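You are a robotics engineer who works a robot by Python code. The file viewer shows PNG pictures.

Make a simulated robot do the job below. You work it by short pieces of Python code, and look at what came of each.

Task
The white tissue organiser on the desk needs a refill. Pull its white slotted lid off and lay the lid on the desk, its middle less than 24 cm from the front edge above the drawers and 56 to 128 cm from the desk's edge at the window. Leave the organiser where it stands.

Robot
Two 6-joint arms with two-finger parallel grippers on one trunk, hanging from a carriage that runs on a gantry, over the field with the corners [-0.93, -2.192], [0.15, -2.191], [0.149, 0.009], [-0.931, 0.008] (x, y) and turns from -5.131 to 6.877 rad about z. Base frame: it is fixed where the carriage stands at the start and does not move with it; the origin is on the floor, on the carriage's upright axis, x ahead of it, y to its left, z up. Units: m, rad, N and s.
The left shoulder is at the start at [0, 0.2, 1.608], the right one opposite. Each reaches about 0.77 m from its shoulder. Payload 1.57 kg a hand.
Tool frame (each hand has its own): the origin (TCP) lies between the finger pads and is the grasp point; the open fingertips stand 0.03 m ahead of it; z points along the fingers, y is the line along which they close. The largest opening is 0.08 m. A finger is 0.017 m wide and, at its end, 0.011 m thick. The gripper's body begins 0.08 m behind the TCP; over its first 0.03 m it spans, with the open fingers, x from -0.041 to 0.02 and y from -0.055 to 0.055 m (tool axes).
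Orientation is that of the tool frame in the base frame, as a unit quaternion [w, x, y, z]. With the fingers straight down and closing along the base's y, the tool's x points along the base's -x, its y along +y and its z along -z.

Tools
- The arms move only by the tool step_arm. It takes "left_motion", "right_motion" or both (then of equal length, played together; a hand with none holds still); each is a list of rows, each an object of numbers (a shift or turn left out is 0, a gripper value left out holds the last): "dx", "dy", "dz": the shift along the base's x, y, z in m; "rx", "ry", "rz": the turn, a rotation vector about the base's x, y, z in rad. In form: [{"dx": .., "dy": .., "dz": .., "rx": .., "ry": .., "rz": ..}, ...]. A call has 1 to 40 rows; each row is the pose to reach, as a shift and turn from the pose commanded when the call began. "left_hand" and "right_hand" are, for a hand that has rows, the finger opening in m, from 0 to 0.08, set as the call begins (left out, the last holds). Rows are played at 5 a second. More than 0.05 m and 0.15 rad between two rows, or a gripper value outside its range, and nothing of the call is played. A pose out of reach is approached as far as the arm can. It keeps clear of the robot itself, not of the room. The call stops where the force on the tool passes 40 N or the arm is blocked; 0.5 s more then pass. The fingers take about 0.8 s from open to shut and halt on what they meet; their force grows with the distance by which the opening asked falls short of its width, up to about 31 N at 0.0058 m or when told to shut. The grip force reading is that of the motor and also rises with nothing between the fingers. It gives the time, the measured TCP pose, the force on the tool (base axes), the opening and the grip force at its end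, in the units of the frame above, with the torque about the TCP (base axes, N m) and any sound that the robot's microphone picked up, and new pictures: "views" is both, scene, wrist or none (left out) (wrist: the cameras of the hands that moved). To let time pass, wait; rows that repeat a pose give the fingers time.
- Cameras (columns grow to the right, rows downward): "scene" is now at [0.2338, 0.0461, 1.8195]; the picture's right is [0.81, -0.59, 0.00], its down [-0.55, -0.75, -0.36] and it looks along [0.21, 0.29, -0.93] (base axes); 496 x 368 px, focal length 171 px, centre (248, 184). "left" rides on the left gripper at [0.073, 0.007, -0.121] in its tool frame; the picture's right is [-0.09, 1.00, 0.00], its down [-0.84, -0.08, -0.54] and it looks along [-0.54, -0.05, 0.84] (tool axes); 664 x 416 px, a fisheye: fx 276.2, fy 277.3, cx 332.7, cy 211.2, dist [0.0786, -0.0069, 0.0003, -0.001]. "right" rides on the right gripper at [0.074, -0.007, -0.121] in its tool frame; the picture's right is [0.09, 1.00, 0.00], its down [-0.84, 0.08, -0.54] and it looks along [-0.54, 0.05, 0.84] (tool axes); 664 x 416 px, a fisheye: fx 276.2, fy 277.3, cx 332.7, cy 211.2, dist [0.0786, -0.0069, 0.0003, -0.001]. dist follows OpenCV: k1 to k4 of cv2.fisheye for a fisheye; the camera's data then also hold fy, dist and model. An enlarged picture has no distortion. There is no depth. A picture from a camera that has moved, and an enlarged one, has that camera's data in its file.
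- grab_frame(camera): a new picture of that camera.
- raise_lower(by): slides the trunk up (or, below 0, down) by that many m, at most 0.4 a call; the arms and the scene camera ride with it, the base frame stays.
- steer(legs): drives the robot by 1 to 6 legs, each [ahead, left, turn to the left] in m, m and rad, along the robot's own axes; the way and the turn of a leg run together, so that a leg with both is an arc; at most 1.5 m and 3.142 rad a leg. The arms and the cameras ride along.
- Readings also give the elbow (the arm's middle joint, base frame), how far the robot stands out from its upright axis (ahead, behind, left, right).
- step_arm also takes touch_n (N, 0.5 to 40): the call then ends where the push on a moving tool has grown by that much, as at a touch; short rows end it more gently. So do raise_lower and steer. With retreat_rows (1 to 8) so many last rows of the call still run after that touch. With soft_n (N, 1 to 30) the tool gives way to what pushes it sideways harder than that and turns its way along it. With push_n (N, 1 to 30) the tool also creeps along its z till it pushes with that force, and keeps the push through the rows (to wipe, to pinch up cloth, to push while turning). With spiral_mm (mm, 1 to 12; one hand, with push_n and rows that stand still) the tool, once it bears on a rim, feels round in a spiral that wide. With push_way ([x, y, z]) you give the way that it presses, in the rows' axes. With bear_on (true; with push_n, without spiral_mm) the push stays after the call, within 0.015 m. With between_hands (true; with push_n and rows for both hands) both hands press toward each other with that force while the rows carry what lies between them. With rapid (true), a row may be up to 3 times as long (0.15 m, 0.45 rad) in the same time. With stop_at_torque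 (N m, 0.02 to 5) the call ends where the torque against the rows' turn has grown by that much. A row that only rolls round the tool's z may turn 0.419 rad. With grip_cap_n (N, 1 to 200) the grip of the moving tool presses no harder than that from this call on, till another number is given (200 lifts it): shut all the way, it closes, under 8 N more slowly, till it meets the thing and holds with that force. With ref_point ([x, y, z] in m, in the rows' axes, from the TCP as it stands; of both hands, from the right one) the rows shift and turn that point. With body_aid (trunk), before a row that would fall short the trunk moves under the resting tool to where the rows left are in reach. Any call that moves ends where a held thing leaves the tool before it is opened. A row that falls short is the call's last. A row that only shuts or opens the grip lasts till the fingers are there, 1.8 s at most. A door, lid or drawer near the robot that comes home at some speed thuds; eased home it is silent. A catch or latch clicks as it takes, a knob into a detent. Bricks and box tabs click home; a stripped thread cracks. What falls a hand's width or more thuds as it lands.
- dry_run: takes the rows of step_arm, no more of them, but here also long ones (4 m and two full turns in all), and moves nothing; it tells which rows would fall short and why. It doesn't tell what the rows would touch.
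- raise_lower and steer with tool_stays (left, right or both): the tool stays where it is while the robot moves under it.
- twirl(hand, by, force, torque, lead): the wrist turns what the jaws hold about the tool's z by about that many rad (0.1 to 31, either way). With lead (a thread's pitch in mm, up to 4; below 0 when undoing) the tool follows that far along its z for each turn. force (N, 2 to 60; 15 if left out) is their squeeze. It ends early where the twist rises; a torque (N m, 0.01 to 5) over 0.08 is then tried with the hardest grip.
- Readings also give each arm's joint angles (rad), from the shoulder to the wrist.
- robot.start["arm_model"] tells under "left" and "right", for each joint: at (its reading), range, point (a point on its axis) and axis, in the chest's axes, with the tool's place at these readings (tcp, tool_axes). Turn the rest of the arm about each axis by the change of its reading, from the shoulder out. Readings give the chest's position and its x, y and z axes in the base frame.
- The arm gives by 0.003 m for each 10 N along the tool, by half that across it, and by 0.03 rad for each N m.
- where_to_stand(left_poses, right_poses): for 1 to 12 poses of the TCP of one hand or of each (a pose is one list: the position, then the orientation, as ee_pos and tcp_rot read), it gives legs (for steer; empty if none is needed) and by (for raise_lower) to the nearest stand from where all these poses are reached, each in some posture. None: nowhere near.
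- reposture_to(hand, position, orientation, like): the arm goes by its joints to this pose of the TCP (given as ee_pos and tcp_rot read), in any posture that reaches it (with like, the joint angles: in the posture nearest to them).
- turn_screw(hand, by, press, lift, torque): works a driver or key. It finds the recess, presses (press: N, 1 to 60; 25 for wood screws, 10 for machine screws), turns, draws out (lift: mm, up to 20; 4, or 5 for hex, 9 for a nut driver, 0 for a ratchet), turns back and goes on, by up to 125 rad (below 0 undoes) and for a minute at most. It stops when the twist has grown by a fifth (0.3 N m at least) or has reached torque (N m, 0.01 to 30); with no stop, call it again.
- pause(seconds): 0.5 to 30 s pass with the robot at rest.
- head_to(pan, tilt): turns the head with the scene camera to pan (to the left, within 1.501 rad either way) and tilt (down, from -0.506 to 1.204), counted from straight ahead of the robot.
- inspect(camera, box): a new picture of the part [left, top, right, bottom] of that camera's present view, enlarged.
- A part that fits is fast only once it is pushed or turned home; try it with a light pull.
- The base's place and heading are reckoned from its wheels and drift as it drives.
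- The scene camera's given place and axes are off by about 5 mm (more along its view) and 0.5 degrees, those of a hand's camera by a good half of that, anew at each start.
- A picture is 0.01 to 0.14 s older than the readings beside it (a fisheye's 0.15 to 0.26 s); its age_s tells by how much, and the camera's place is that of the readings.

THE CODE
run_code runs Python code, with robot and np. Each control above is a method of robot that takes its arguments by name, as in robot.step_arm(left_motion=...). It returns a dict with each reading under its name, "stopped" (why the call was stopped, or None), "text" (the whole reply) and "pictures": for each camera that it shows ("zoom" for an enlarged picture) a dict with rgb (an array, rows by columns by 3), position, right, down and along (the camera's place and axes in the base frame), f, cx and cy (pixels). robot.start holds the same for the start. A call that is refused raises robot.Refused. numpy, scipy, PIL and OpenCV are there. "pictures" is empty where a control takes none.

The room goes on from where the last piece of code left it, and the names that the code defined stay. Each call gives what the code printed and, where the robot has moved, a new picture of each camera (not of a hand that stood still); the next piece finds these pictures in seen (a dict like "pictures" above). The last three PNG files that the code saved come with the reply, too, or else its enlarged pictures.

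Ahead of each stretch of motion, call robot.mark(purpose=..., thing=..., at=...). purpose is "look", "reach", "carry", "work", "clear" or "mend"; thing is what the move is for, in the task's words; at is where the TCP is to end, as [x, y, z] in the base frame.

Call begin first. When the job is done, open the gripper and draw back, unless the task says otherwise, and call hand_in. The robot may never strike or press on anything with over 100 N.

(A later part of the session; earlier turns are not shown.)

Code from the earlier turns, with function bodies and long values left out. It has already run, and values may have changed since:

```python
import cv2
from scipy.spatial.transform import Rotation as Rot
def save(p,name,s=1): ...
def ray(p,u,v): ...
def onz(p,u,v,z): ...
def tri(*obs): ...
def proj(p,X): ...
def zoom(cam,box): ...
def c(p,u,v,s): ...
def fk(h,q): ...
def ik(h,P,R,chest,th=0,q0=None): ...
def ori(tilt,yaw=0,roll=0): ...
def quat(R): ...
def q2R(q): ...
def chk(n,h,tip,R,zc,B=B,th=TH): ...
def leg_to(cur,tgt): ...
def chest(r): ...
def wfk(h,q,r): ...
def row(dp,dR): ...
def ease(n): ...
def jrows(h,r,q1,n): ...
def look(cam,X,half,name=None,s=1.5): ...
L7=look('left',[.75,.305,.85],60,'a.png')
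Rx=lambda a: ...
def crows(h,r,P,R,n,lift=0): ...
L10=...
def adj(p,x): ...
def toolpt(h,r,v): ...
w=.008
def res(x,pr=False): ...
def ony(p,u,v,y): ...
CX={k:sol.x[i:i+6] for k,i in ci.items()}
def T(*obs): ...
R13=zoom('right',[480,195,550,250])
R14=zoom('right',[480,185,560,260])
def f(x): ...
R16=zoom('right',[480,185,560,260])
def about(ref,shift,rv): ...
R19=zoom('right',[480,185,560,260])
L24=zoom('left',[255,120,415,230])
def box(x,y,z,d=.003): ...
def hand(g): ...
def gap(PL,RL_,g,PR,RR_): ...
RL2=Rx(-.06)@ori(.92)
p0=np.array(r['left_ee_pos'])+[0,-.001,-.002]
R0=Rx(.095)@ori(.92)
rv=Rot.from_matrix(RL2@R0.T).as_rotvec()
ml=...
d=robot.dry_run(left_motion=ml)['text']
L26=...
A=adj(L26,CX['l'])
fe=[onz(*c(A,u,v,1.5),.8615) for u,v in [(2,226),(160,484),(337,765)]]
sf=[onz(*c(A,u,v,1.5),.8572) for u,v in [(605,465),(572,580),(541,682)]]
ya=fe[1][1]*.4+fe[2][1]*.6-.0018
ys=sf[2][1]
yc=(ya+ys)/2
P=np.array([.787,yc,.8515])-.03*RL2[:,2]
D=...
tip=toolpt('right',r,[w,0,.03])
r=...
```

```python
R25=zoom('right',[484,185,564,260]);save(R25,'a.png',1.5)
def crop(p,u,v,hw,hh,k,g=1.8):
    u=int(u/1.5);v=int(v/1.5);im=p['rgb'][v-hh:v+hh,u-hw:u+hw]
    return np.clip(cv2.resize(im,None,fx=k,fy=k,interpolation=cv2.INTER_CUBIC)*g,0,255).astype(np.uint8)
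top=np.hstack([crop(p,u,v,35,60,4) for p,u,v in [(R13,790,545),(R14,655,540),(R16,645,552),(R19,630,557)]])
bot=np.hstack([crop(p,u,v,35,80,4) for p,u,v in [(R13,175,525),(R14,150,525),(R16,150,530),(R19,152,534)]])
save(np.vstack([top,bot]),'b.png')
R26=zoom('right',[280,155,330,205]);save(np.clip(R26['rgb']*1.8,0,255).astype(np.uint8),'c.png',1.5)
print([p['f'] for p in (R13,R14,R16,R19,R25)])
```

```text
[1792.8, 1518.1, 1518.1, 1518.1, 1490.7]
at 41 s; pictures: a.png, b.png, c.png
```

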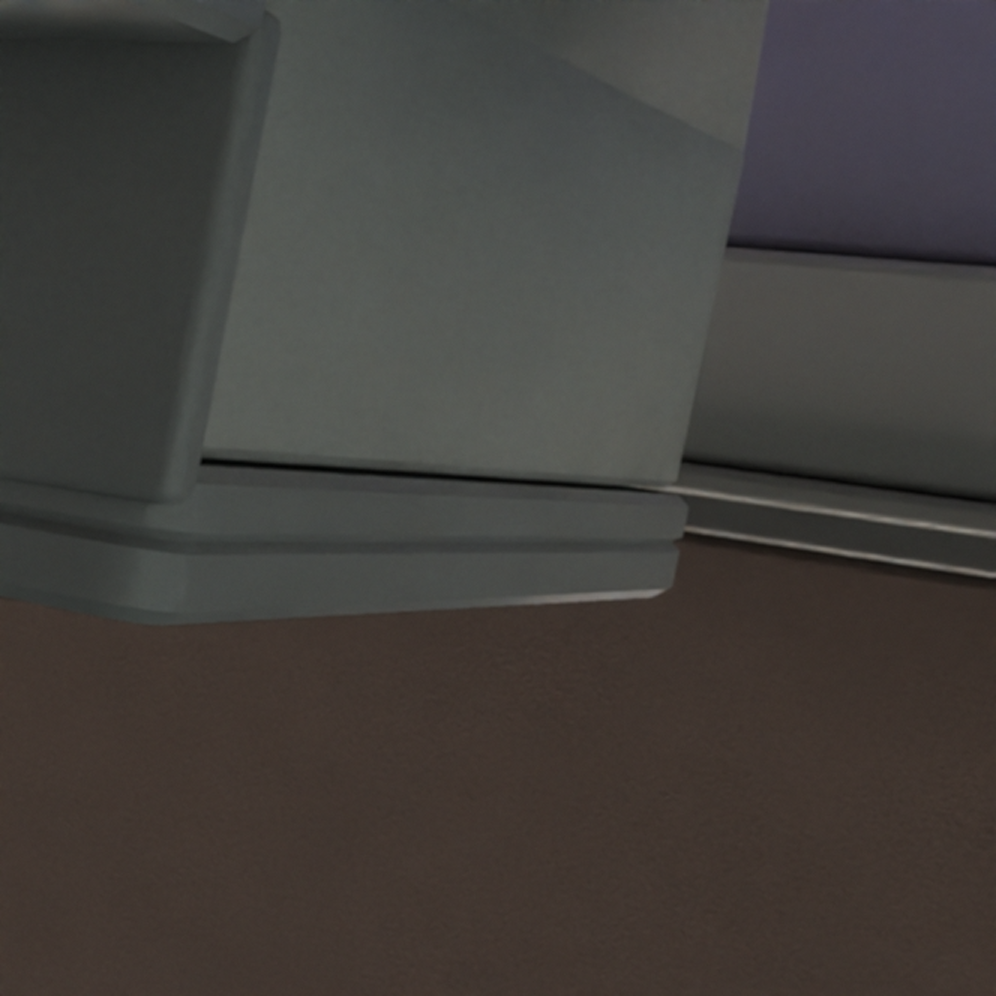

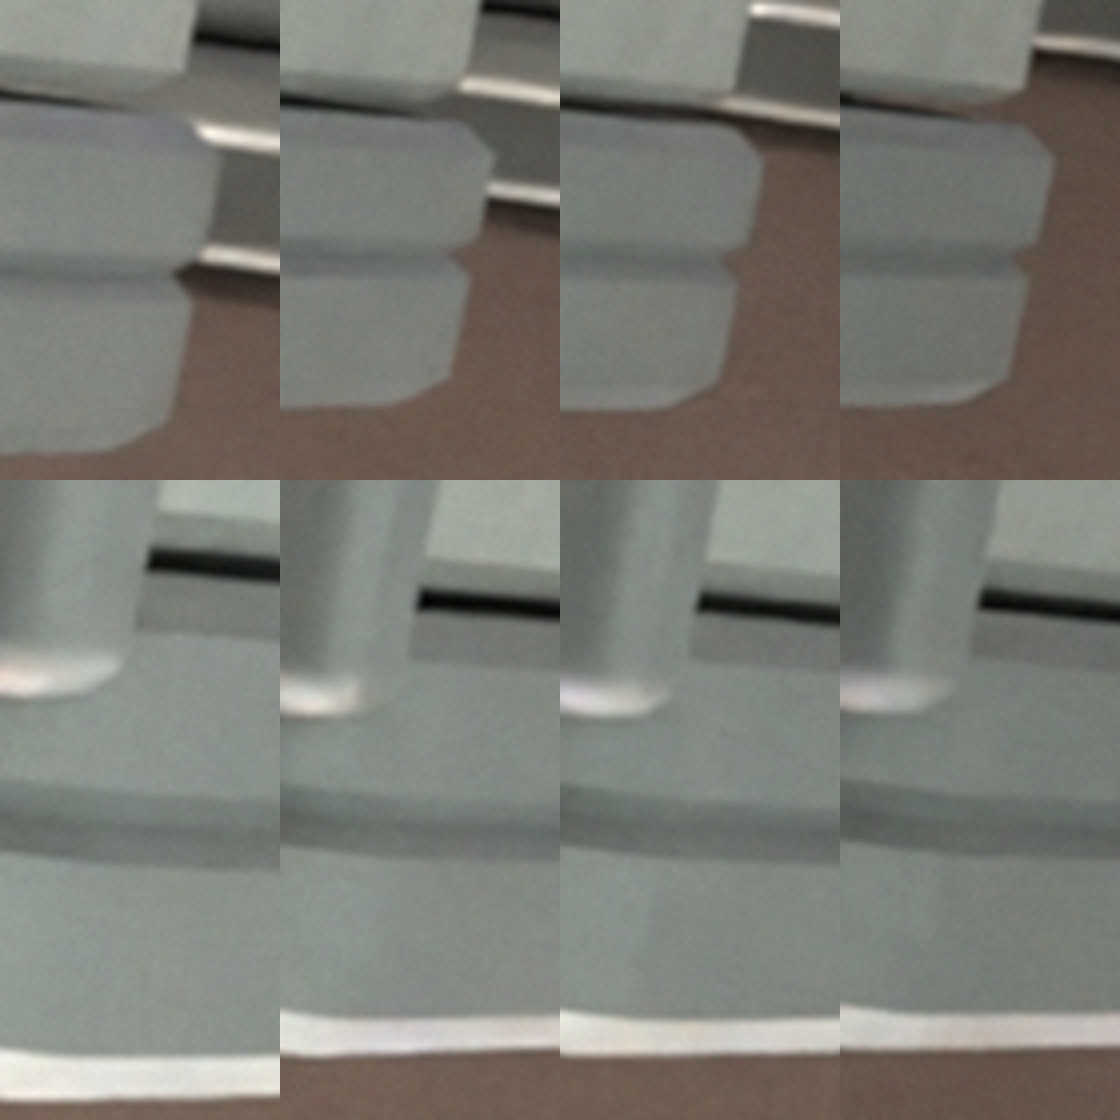

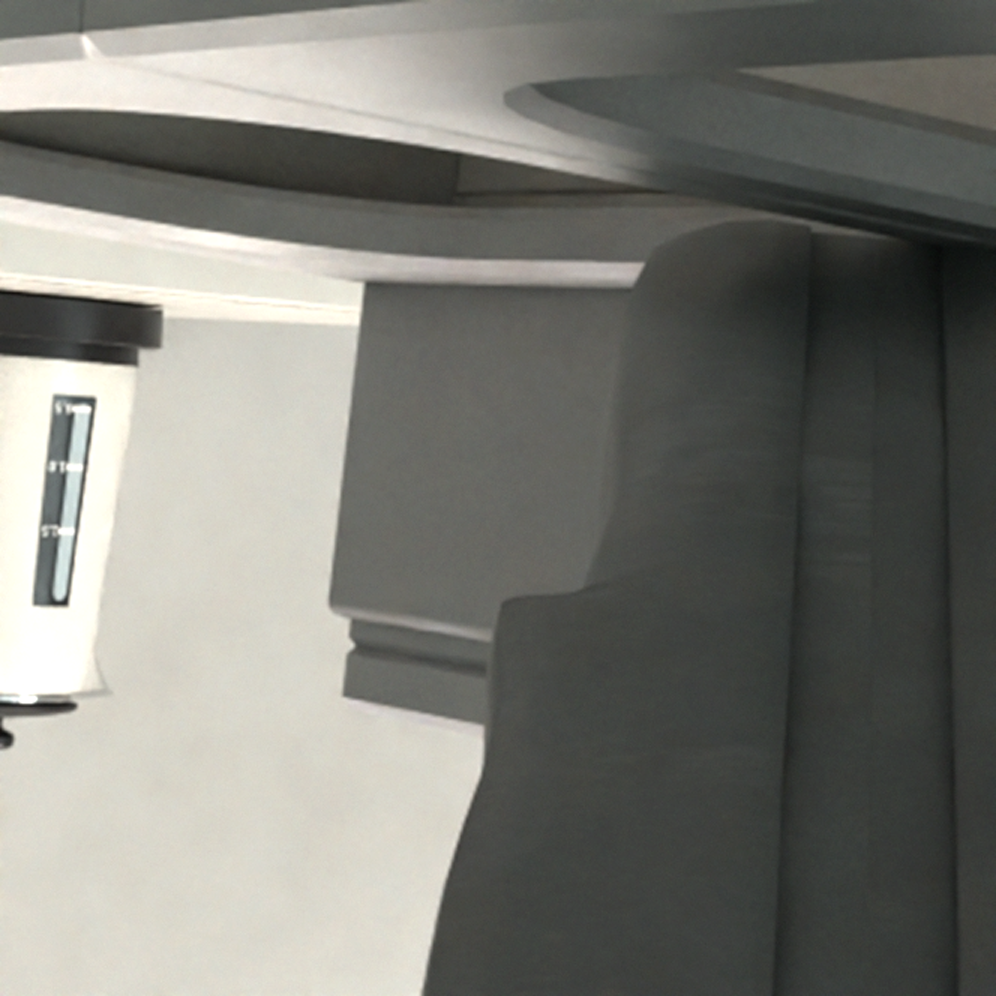

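```python
robot.mark(purpose='work',thing='white slotted lid (pull it off)',at=[.763,.274,.894])
ss=(.3,.6,.85,1)
r=robot.step_arm(left_motion=[dict(dz=.005*k,dy=.003*k,dx=.001*k) for k in ss],right_motion=[dict(dz=-.0045*k,dy=-.0035*k) for k in ss]);print(r['text'])
print('tip',toolpt('right',r,[w,0,.03]))
L29=look('left',[.75,.27,.857],125,'a.png')
R27=look('right',[.73,.26,.86],125,'b.png')
S24=look('scene',[.74,.26,.86],36,'c.png',2.5)
```

```text
t: 42.4
left_ee_pos: [0.7607, 0.2697, 0.8801]
left_tcp_rot: [0.432, -0.014, 0.901, -0.029]
left_ft_force: [-1.2, -10.0, -30.1]
left_moment: [0.02, 0.4, 0.24]
left_gripper_width: 0.0484
left_gripper_force: 29.8
left_joint angles: [-0.042, 0.846, 0.0, 0.859, 0.225, -0.836, -0.204]
left_elbow: [0.3509, 0.2394, 1.0244]
right_ee_pos: [0.7373, 0.2106, 0.8563]
right_tcp_rot: [0.511, -0.256, 0.804, 0.166]
right_ft_force: [0.7, 7.4, 36.8]
right_moment: [0.77, -0.64, 0.11]
right_gripper_width: 0.0002
right_gripper_force: 24.5
right_joint angles: [-0.424, 0.874, 0.0, 0.503, -0.016, -0.243, 0.026]
right_elbow: [0.3913, -0.0402, 1.0292]
left joints allow a turn about the tool's z of: [2.793, -3.142]
right joints allow a turn about the tool's z of: [2.967, -3.84]
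trunk travel left (down, up): [-0.199, 0.437]
robot x, y, heading: [0.1459, 0.0052, 0.207]
stands out: [0.691, 0.094, 0.265, 0.284]
chest position: [0.1458, 0.0049, 1.1982]
chest axes: [[0.9789, 0.2043, 0.0004], [-0.2043, 0.9789, -0.0005], [-0.0005, 0.0004, 1.0]]
head pan, tilt: [0.939, 1.201]
tip [0.7566 0.2245 0.8364]
at 42 s; pictures: scene, a.png, b.png, c.png
```

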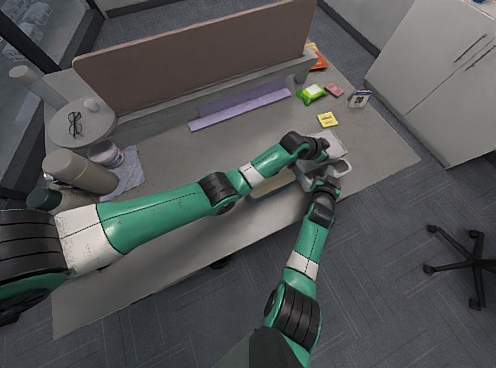

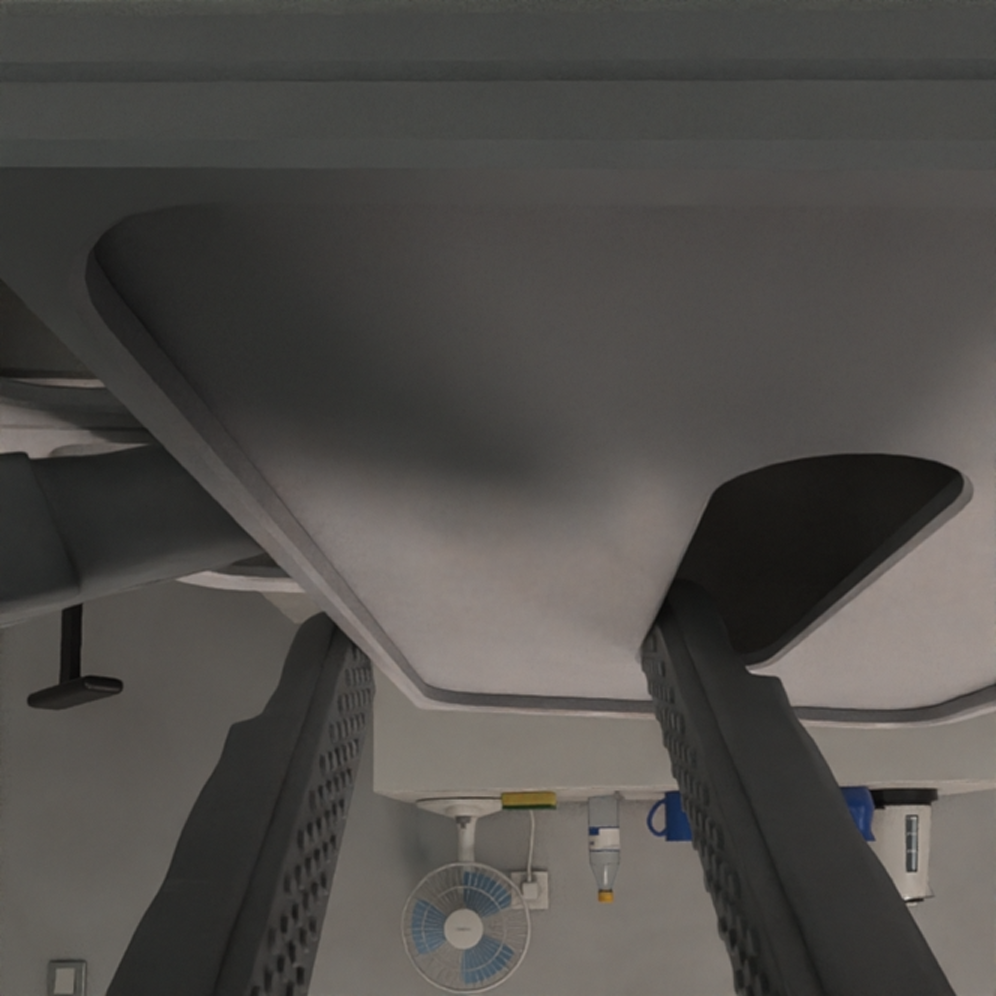

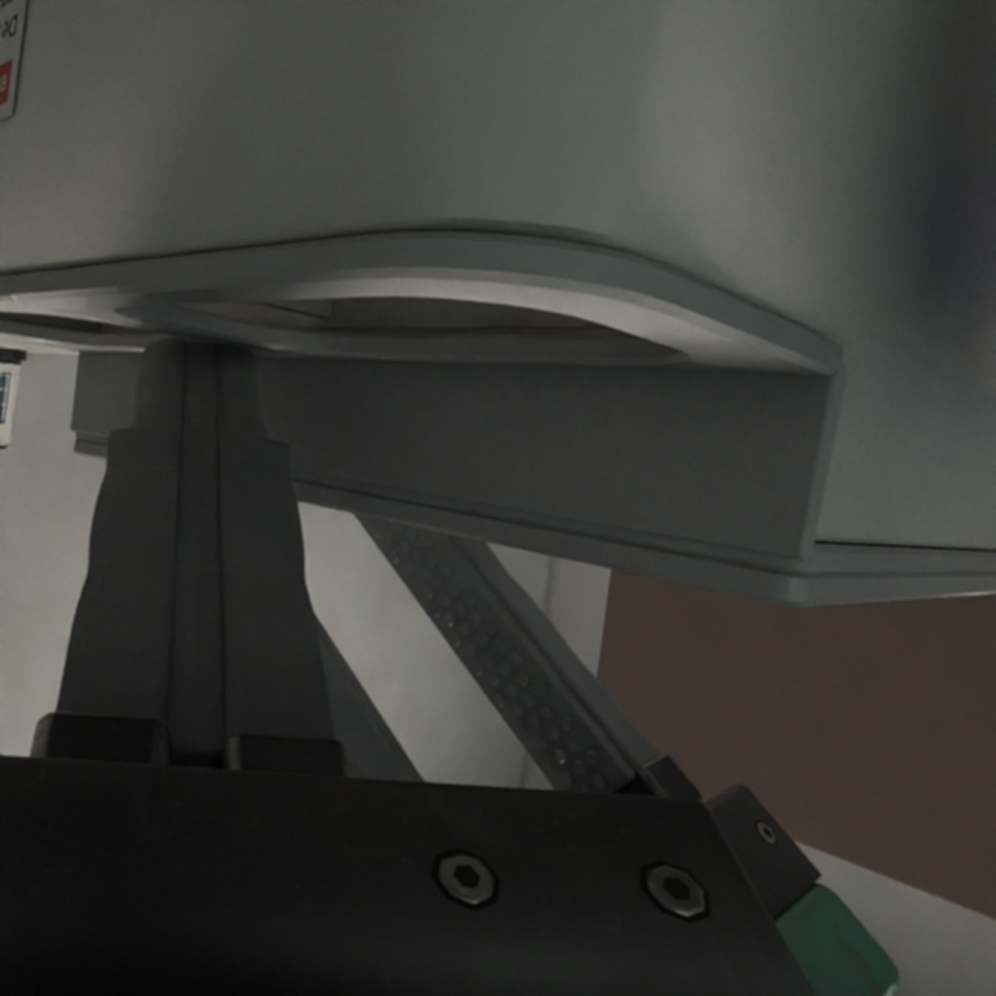

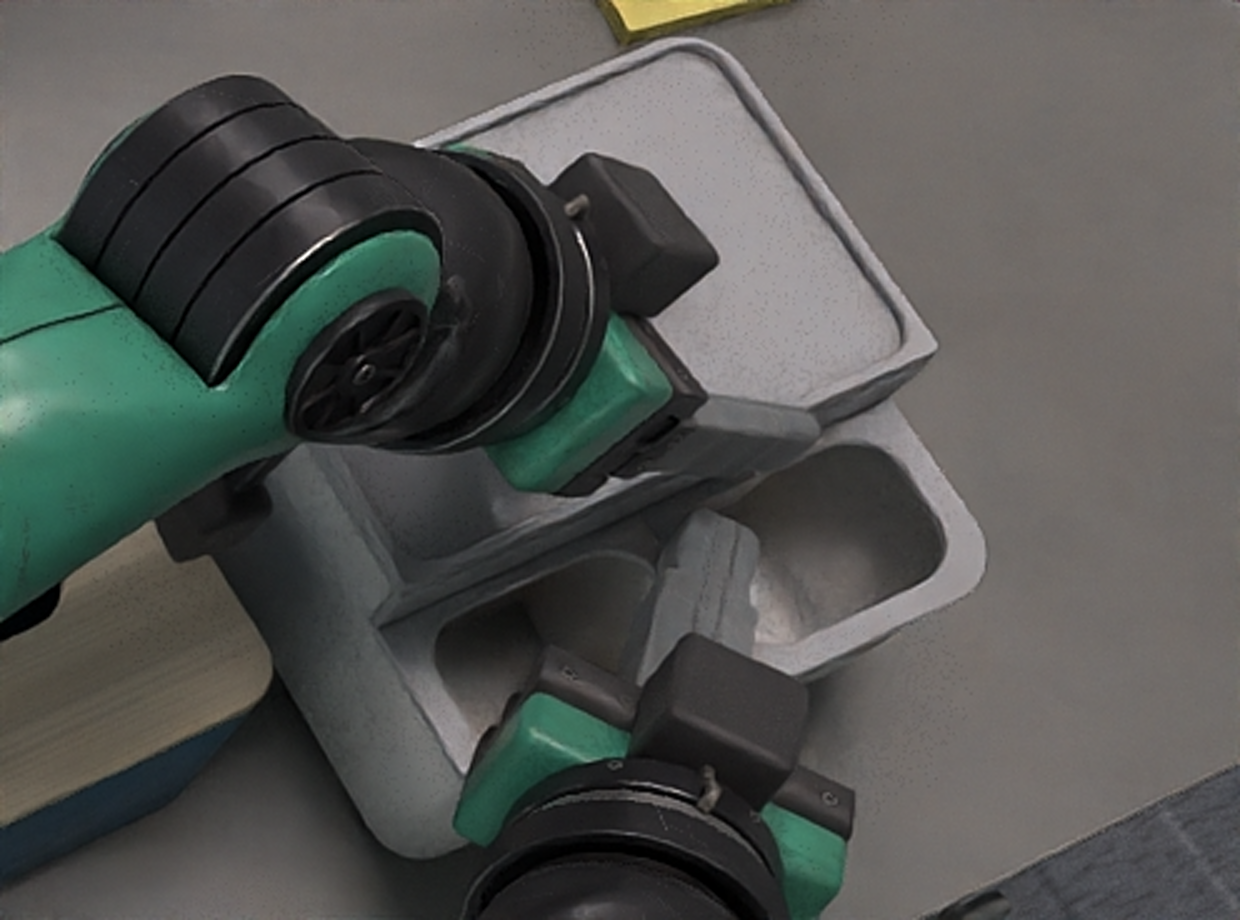

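```python
ref=q2R(r['left_tcp_rot'])@np.array([.003,0,.024])
robot.mark(purpose='work',thing='white slotted lid (lever it up by the slot)',at=[.763,.265,.886])
ss=(.2,.4,.6,.8,1)
r=robot.step_arm(left_motion=[about(ref,np.array([0,-.008,-.008])*k,[.065*k,0,0]) for k in ss],right_motion=[dict(dz=.0008*k,dy=.004*k) for k in ss]);print(r['text'])
print('tip',toolpt('right',r,[w,0,.03]))
L30=look('left',[.75,.27,.857],125,'a.png')
R28=look('right',[.73,.26,.86],125,'b.png')
S25=look('scene',[.74,.26,.86],36,'c.png',2.5)
```

```text
t: 43.3
left_ee_pos: [0.7617, 0.2704, 0.8819]
left_tcp_rot: [0.432, -0.011, 0.901, -0.022]
left_ft_force: [-2.7, 1.1, -5.8]
left_moment: [0.22, 0.07, -0.06]
left_gripper_width: 0.0484
left_gripper_force: 30.1
left_joint angles: [-0.045, 0.852, 0.0, 0.855, 0.211, -0.831, -0.204]
left_elbow: [0.3532, 0.2398, 1.0245]
right_ee_pos: [0.7362, 0.2109, 0.8576]
right_tcp_rot: [0.515, -0.255, 0.801, 0.169]
right_ft_force: [2.5, -0.9, 3.2]
right_moment: [0.04, -0.11, -0.11]
right_gripper_width: 0.0004
right_gripper_force: 0.0
right_joint angles: [-0.424, 0.867, 0.0, 0.513, -0.021, -0.234, 0.031]
right_elbow: [0.3899, -0.0446, 1.0265]
left joints allow a turn about the tool's z of: [2.793, -3.142]
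right joints allow a turn about the tool's z of: [2.967, -2.967]
trunk travel left (down, up): [-0.198, 0.438]
robot x, y, heading: [0.1459, 0.0053, 0.207]
stands out: [0.691, 0.094, 0.266, 0.283]
chest position: [0.1448, 0.0042, 1.1984]
chest axes: [[0.9789, 0.2046, -0.0006], [-0.2046, 0.9789, 0.0001], [0.0006, 0.0001, 1.0]]
head pan, tilt: [0.939, 1.201]
stops so far: 1, the hardest at 40 N
stopped in row 3 (right hand): the force on the tool passed its limit at 40 N (the readings are from after the stop); the commanded pose is now the measured one
tip [0.7556 0.225  0.8379]
at 43 s; hardest force stop 40 N; pictures: scene, a.png, b.png, c.png
```

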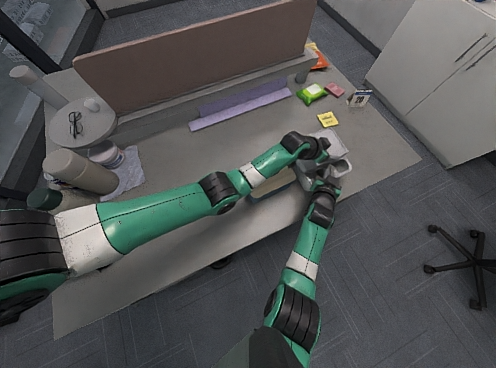

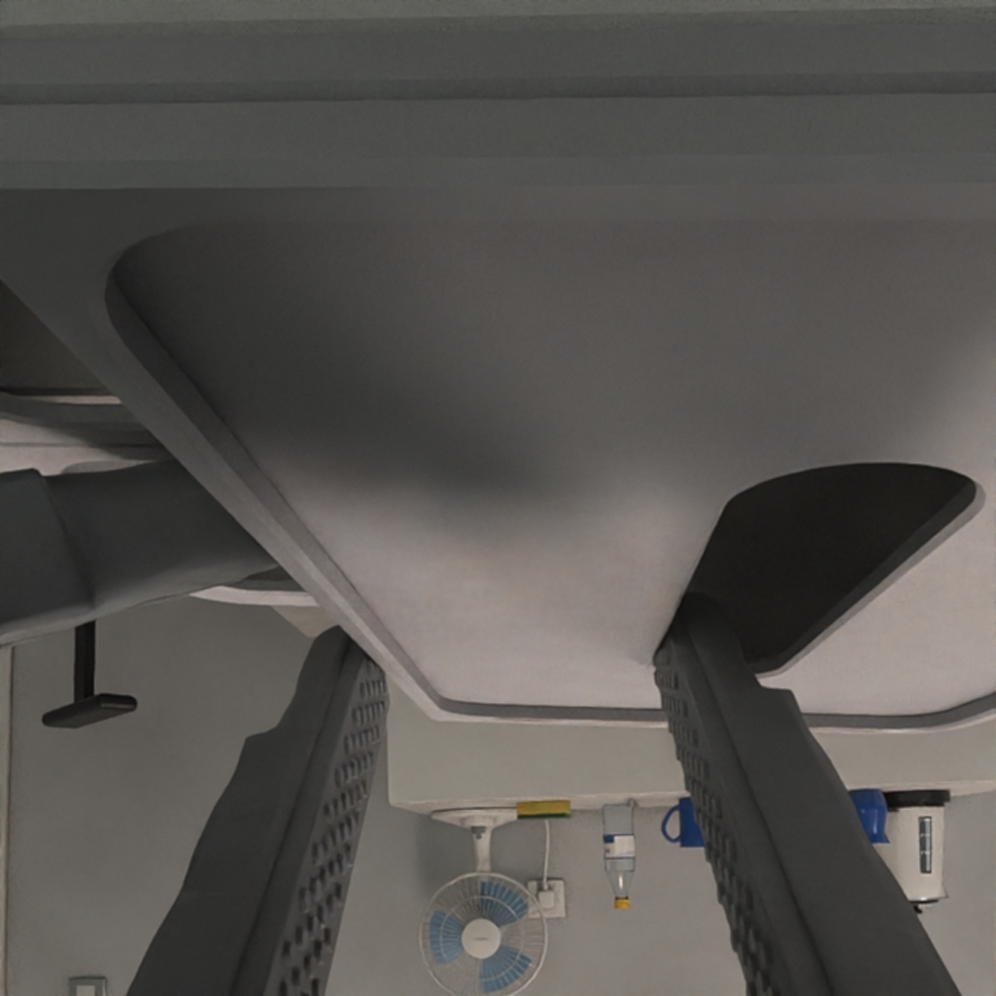

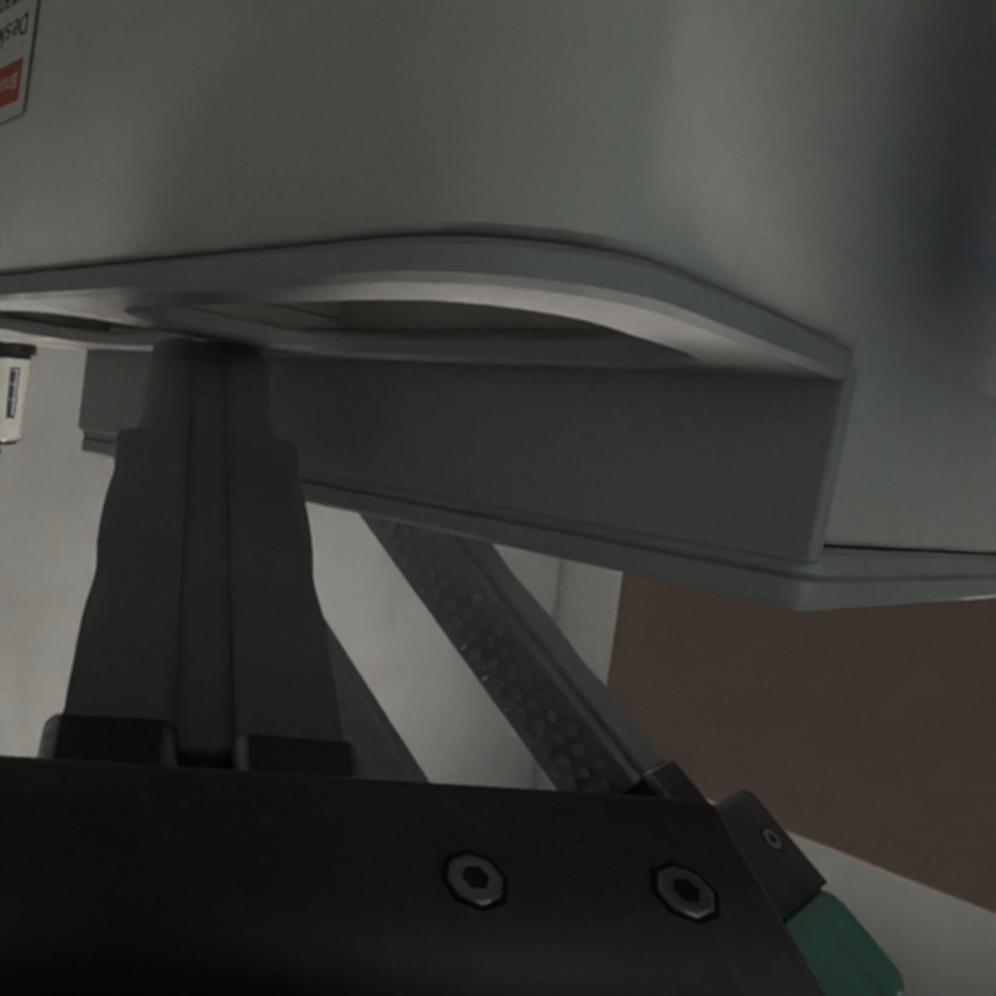

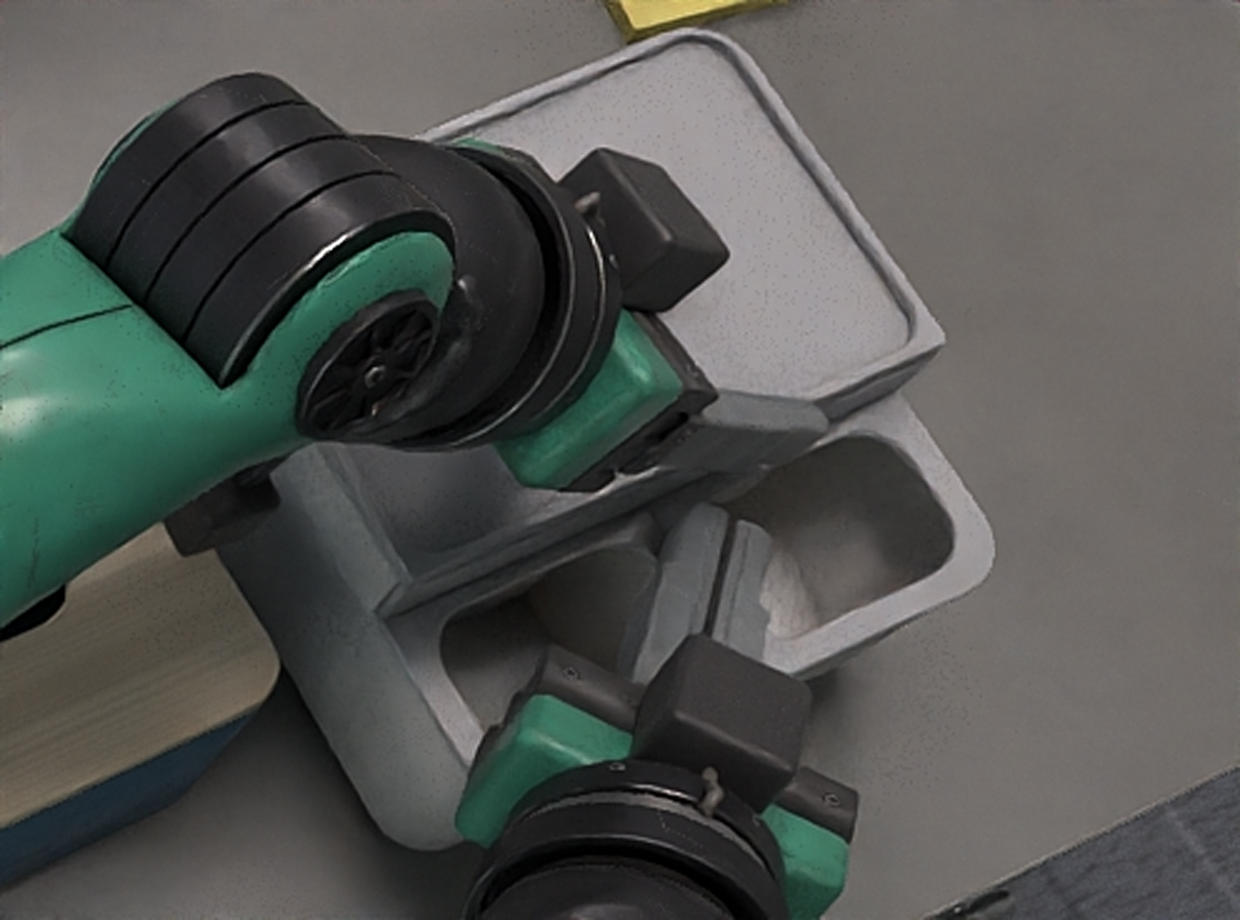

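```python
def gam(im,g=.45,k=1.0): return (255*np.clip(k*im/255.,0,1)**g).astype(np.uint8)
def sub(p,b,k=3): 
    b=[int(a/1.5) for a in b];im=cv2.GaussianBlur(p['rgb'][b[1]:b[3],b[0]:b[2]].astype(np.float32),(0,0),1.0)
    return cv2.resize(np.clip((im-10)*5,0,255).astype(np.uint8),(600,600),interpolation=cv2.INTER_CUBIC)[::-1,::-1]
save(np.vstack([np.hstack([sub(L26,(510,370,850,710)),sub(L10,(310,480,590,760))]),np.hstack([sub(L24,(0,380,330,710)),sub(L7,(360,425,690,755))])]),'a.png')
L31=zoom('left',[200,40,290,130]);save(gam(L31['rgb'],.8,1.8)[::-1,::-1],'b.png',1.5)
S26=look('scene',[.81,.345,.87],17);save(S26,'c.png',2.5)
print(robot.grab_frame(camera='right')['text'])
```

```text
taken
at 43 s; pictures: a.png, b.png, c.png
```

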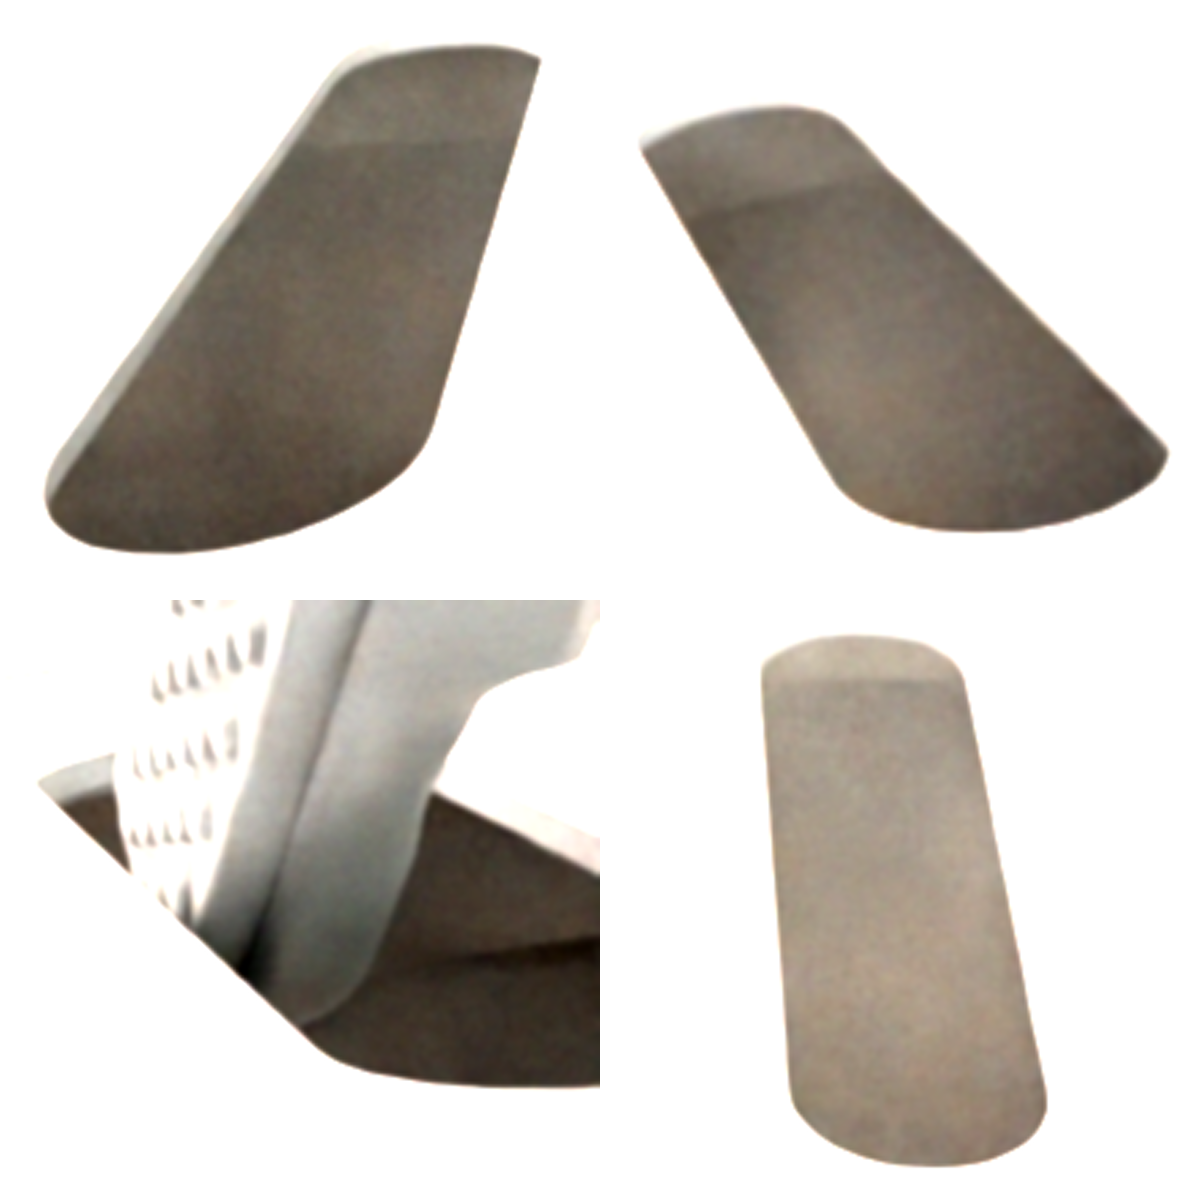

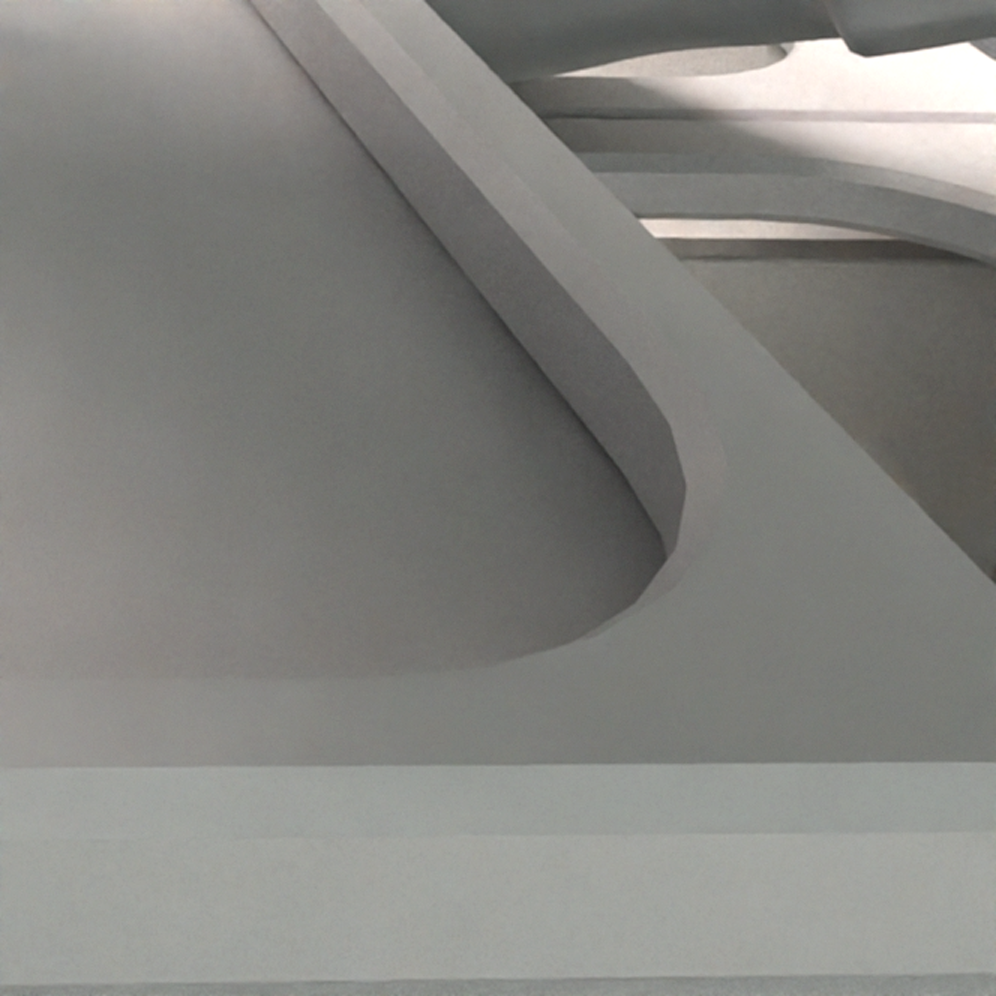

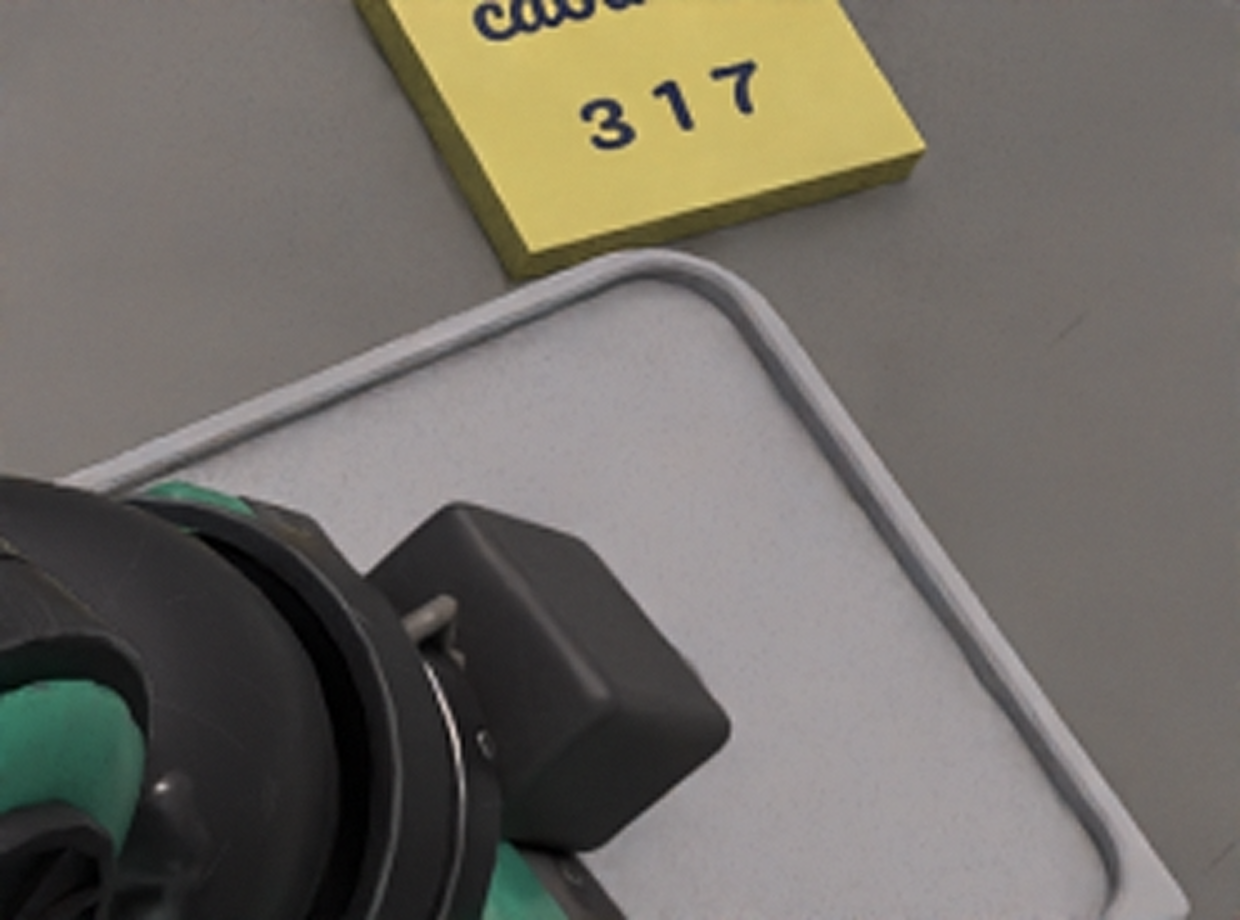

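```python
ref=q2R(r['left_tcp_rot'])@np.array([.003,0,.024])
robot.mark(purpose='work',thing='white slotted lid (pull it off, right hand clear of it)',at=[.764,.266,.883])
mr=[dict(dx=a,dy=b,dz=z) for a,b,z in [(-.002,-.003,.003),(-.008,-.014,.009),(-.018,-.035,.017),(-.03,-.06,.024),(-.042,-.082,.03),(-.05,-.098,.034),(-.055,-.106,.036),(-.057,-.11,.037)]]
ml=[about(ref,np.array([.003,-.006,.001])*k,[-.075*k,0,0]) for k in (0,0,.05,.2,.45,.7,.9,1)]
d=robot.dry_run(left_motion=ml,right_motion=mr)['text'];print(d)
if 'every row' in d:
    r=robot.step_arm(left_motion=ml,right_motion=mr);print(r['text'])
    L32=zoom('left',[50,0,250,160]);save(L32,'a.png',1.5)
    R29=look('right',[.72,.24,.81],130,'b.png')
    S27=look('scene',[.74,.26,.86],36,'c.png',2.5)
```

```text
every row is in reach
t: 46.3
left_ee_pos: [0.7636, 0.265, 0.8812]
left_tcp_rot: [0.43, -0.028, 0.901, -0.058]
left_ft_force: [1.1, -0.5, -2.1]
left_moment: [0.01, -0.01, 0.02]
left_gripper_width: 0.0484
left_gripper_force: 30.0
left_joint angles: [-0.035, 0.878, 0.0, 0.796, 0.293, -0.819, -0.213]
left_elbow: [0.3557, 0.2416, 1.0297]
right_ee_pos: [0.6817, 0.1007, 0.8939]
right_tcp_rot: [0.51, -0.256, 0.804, 0.166]
right_ft_force: [-0.3, 0.2, -1.2]
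right_moment: [-0.04, 0.0, -0.04]
right_gripper_width: 0.0003
right_gripper_force: 0.0
right_joint angles: [-0.276, 0.375, 0.0, 1.593, 0.173, -0.848, -0.169]
right_elbow: [0.3109, -0.1286, 0.9273]
left joints allow a turn about the tool's z of: [2.793, -3.142]
right joints allow a turn about the tool's z of: [3.142, -2.793]
trunk travel left (down, up): [-0.198, 0.438]
robot x, y, heading: [0.1459, 0.0052, 0.207]
stands out: [0.693, 0.094, 0.265, 0.278]
chest position: [0.1453, 0.0042, 1.1988]
chest axes: [[0.9789, 0.2044, -0.0001], [-0.2044, 0.9789, 0.0], [0.0001, 0.0, 1.0]]
head pan, tilt: [0.939, 1.201]
stops so far: 1, the hardest at 40 N
at 46 s; pictures: scene, right, left, a.png, b.png, c.png
```

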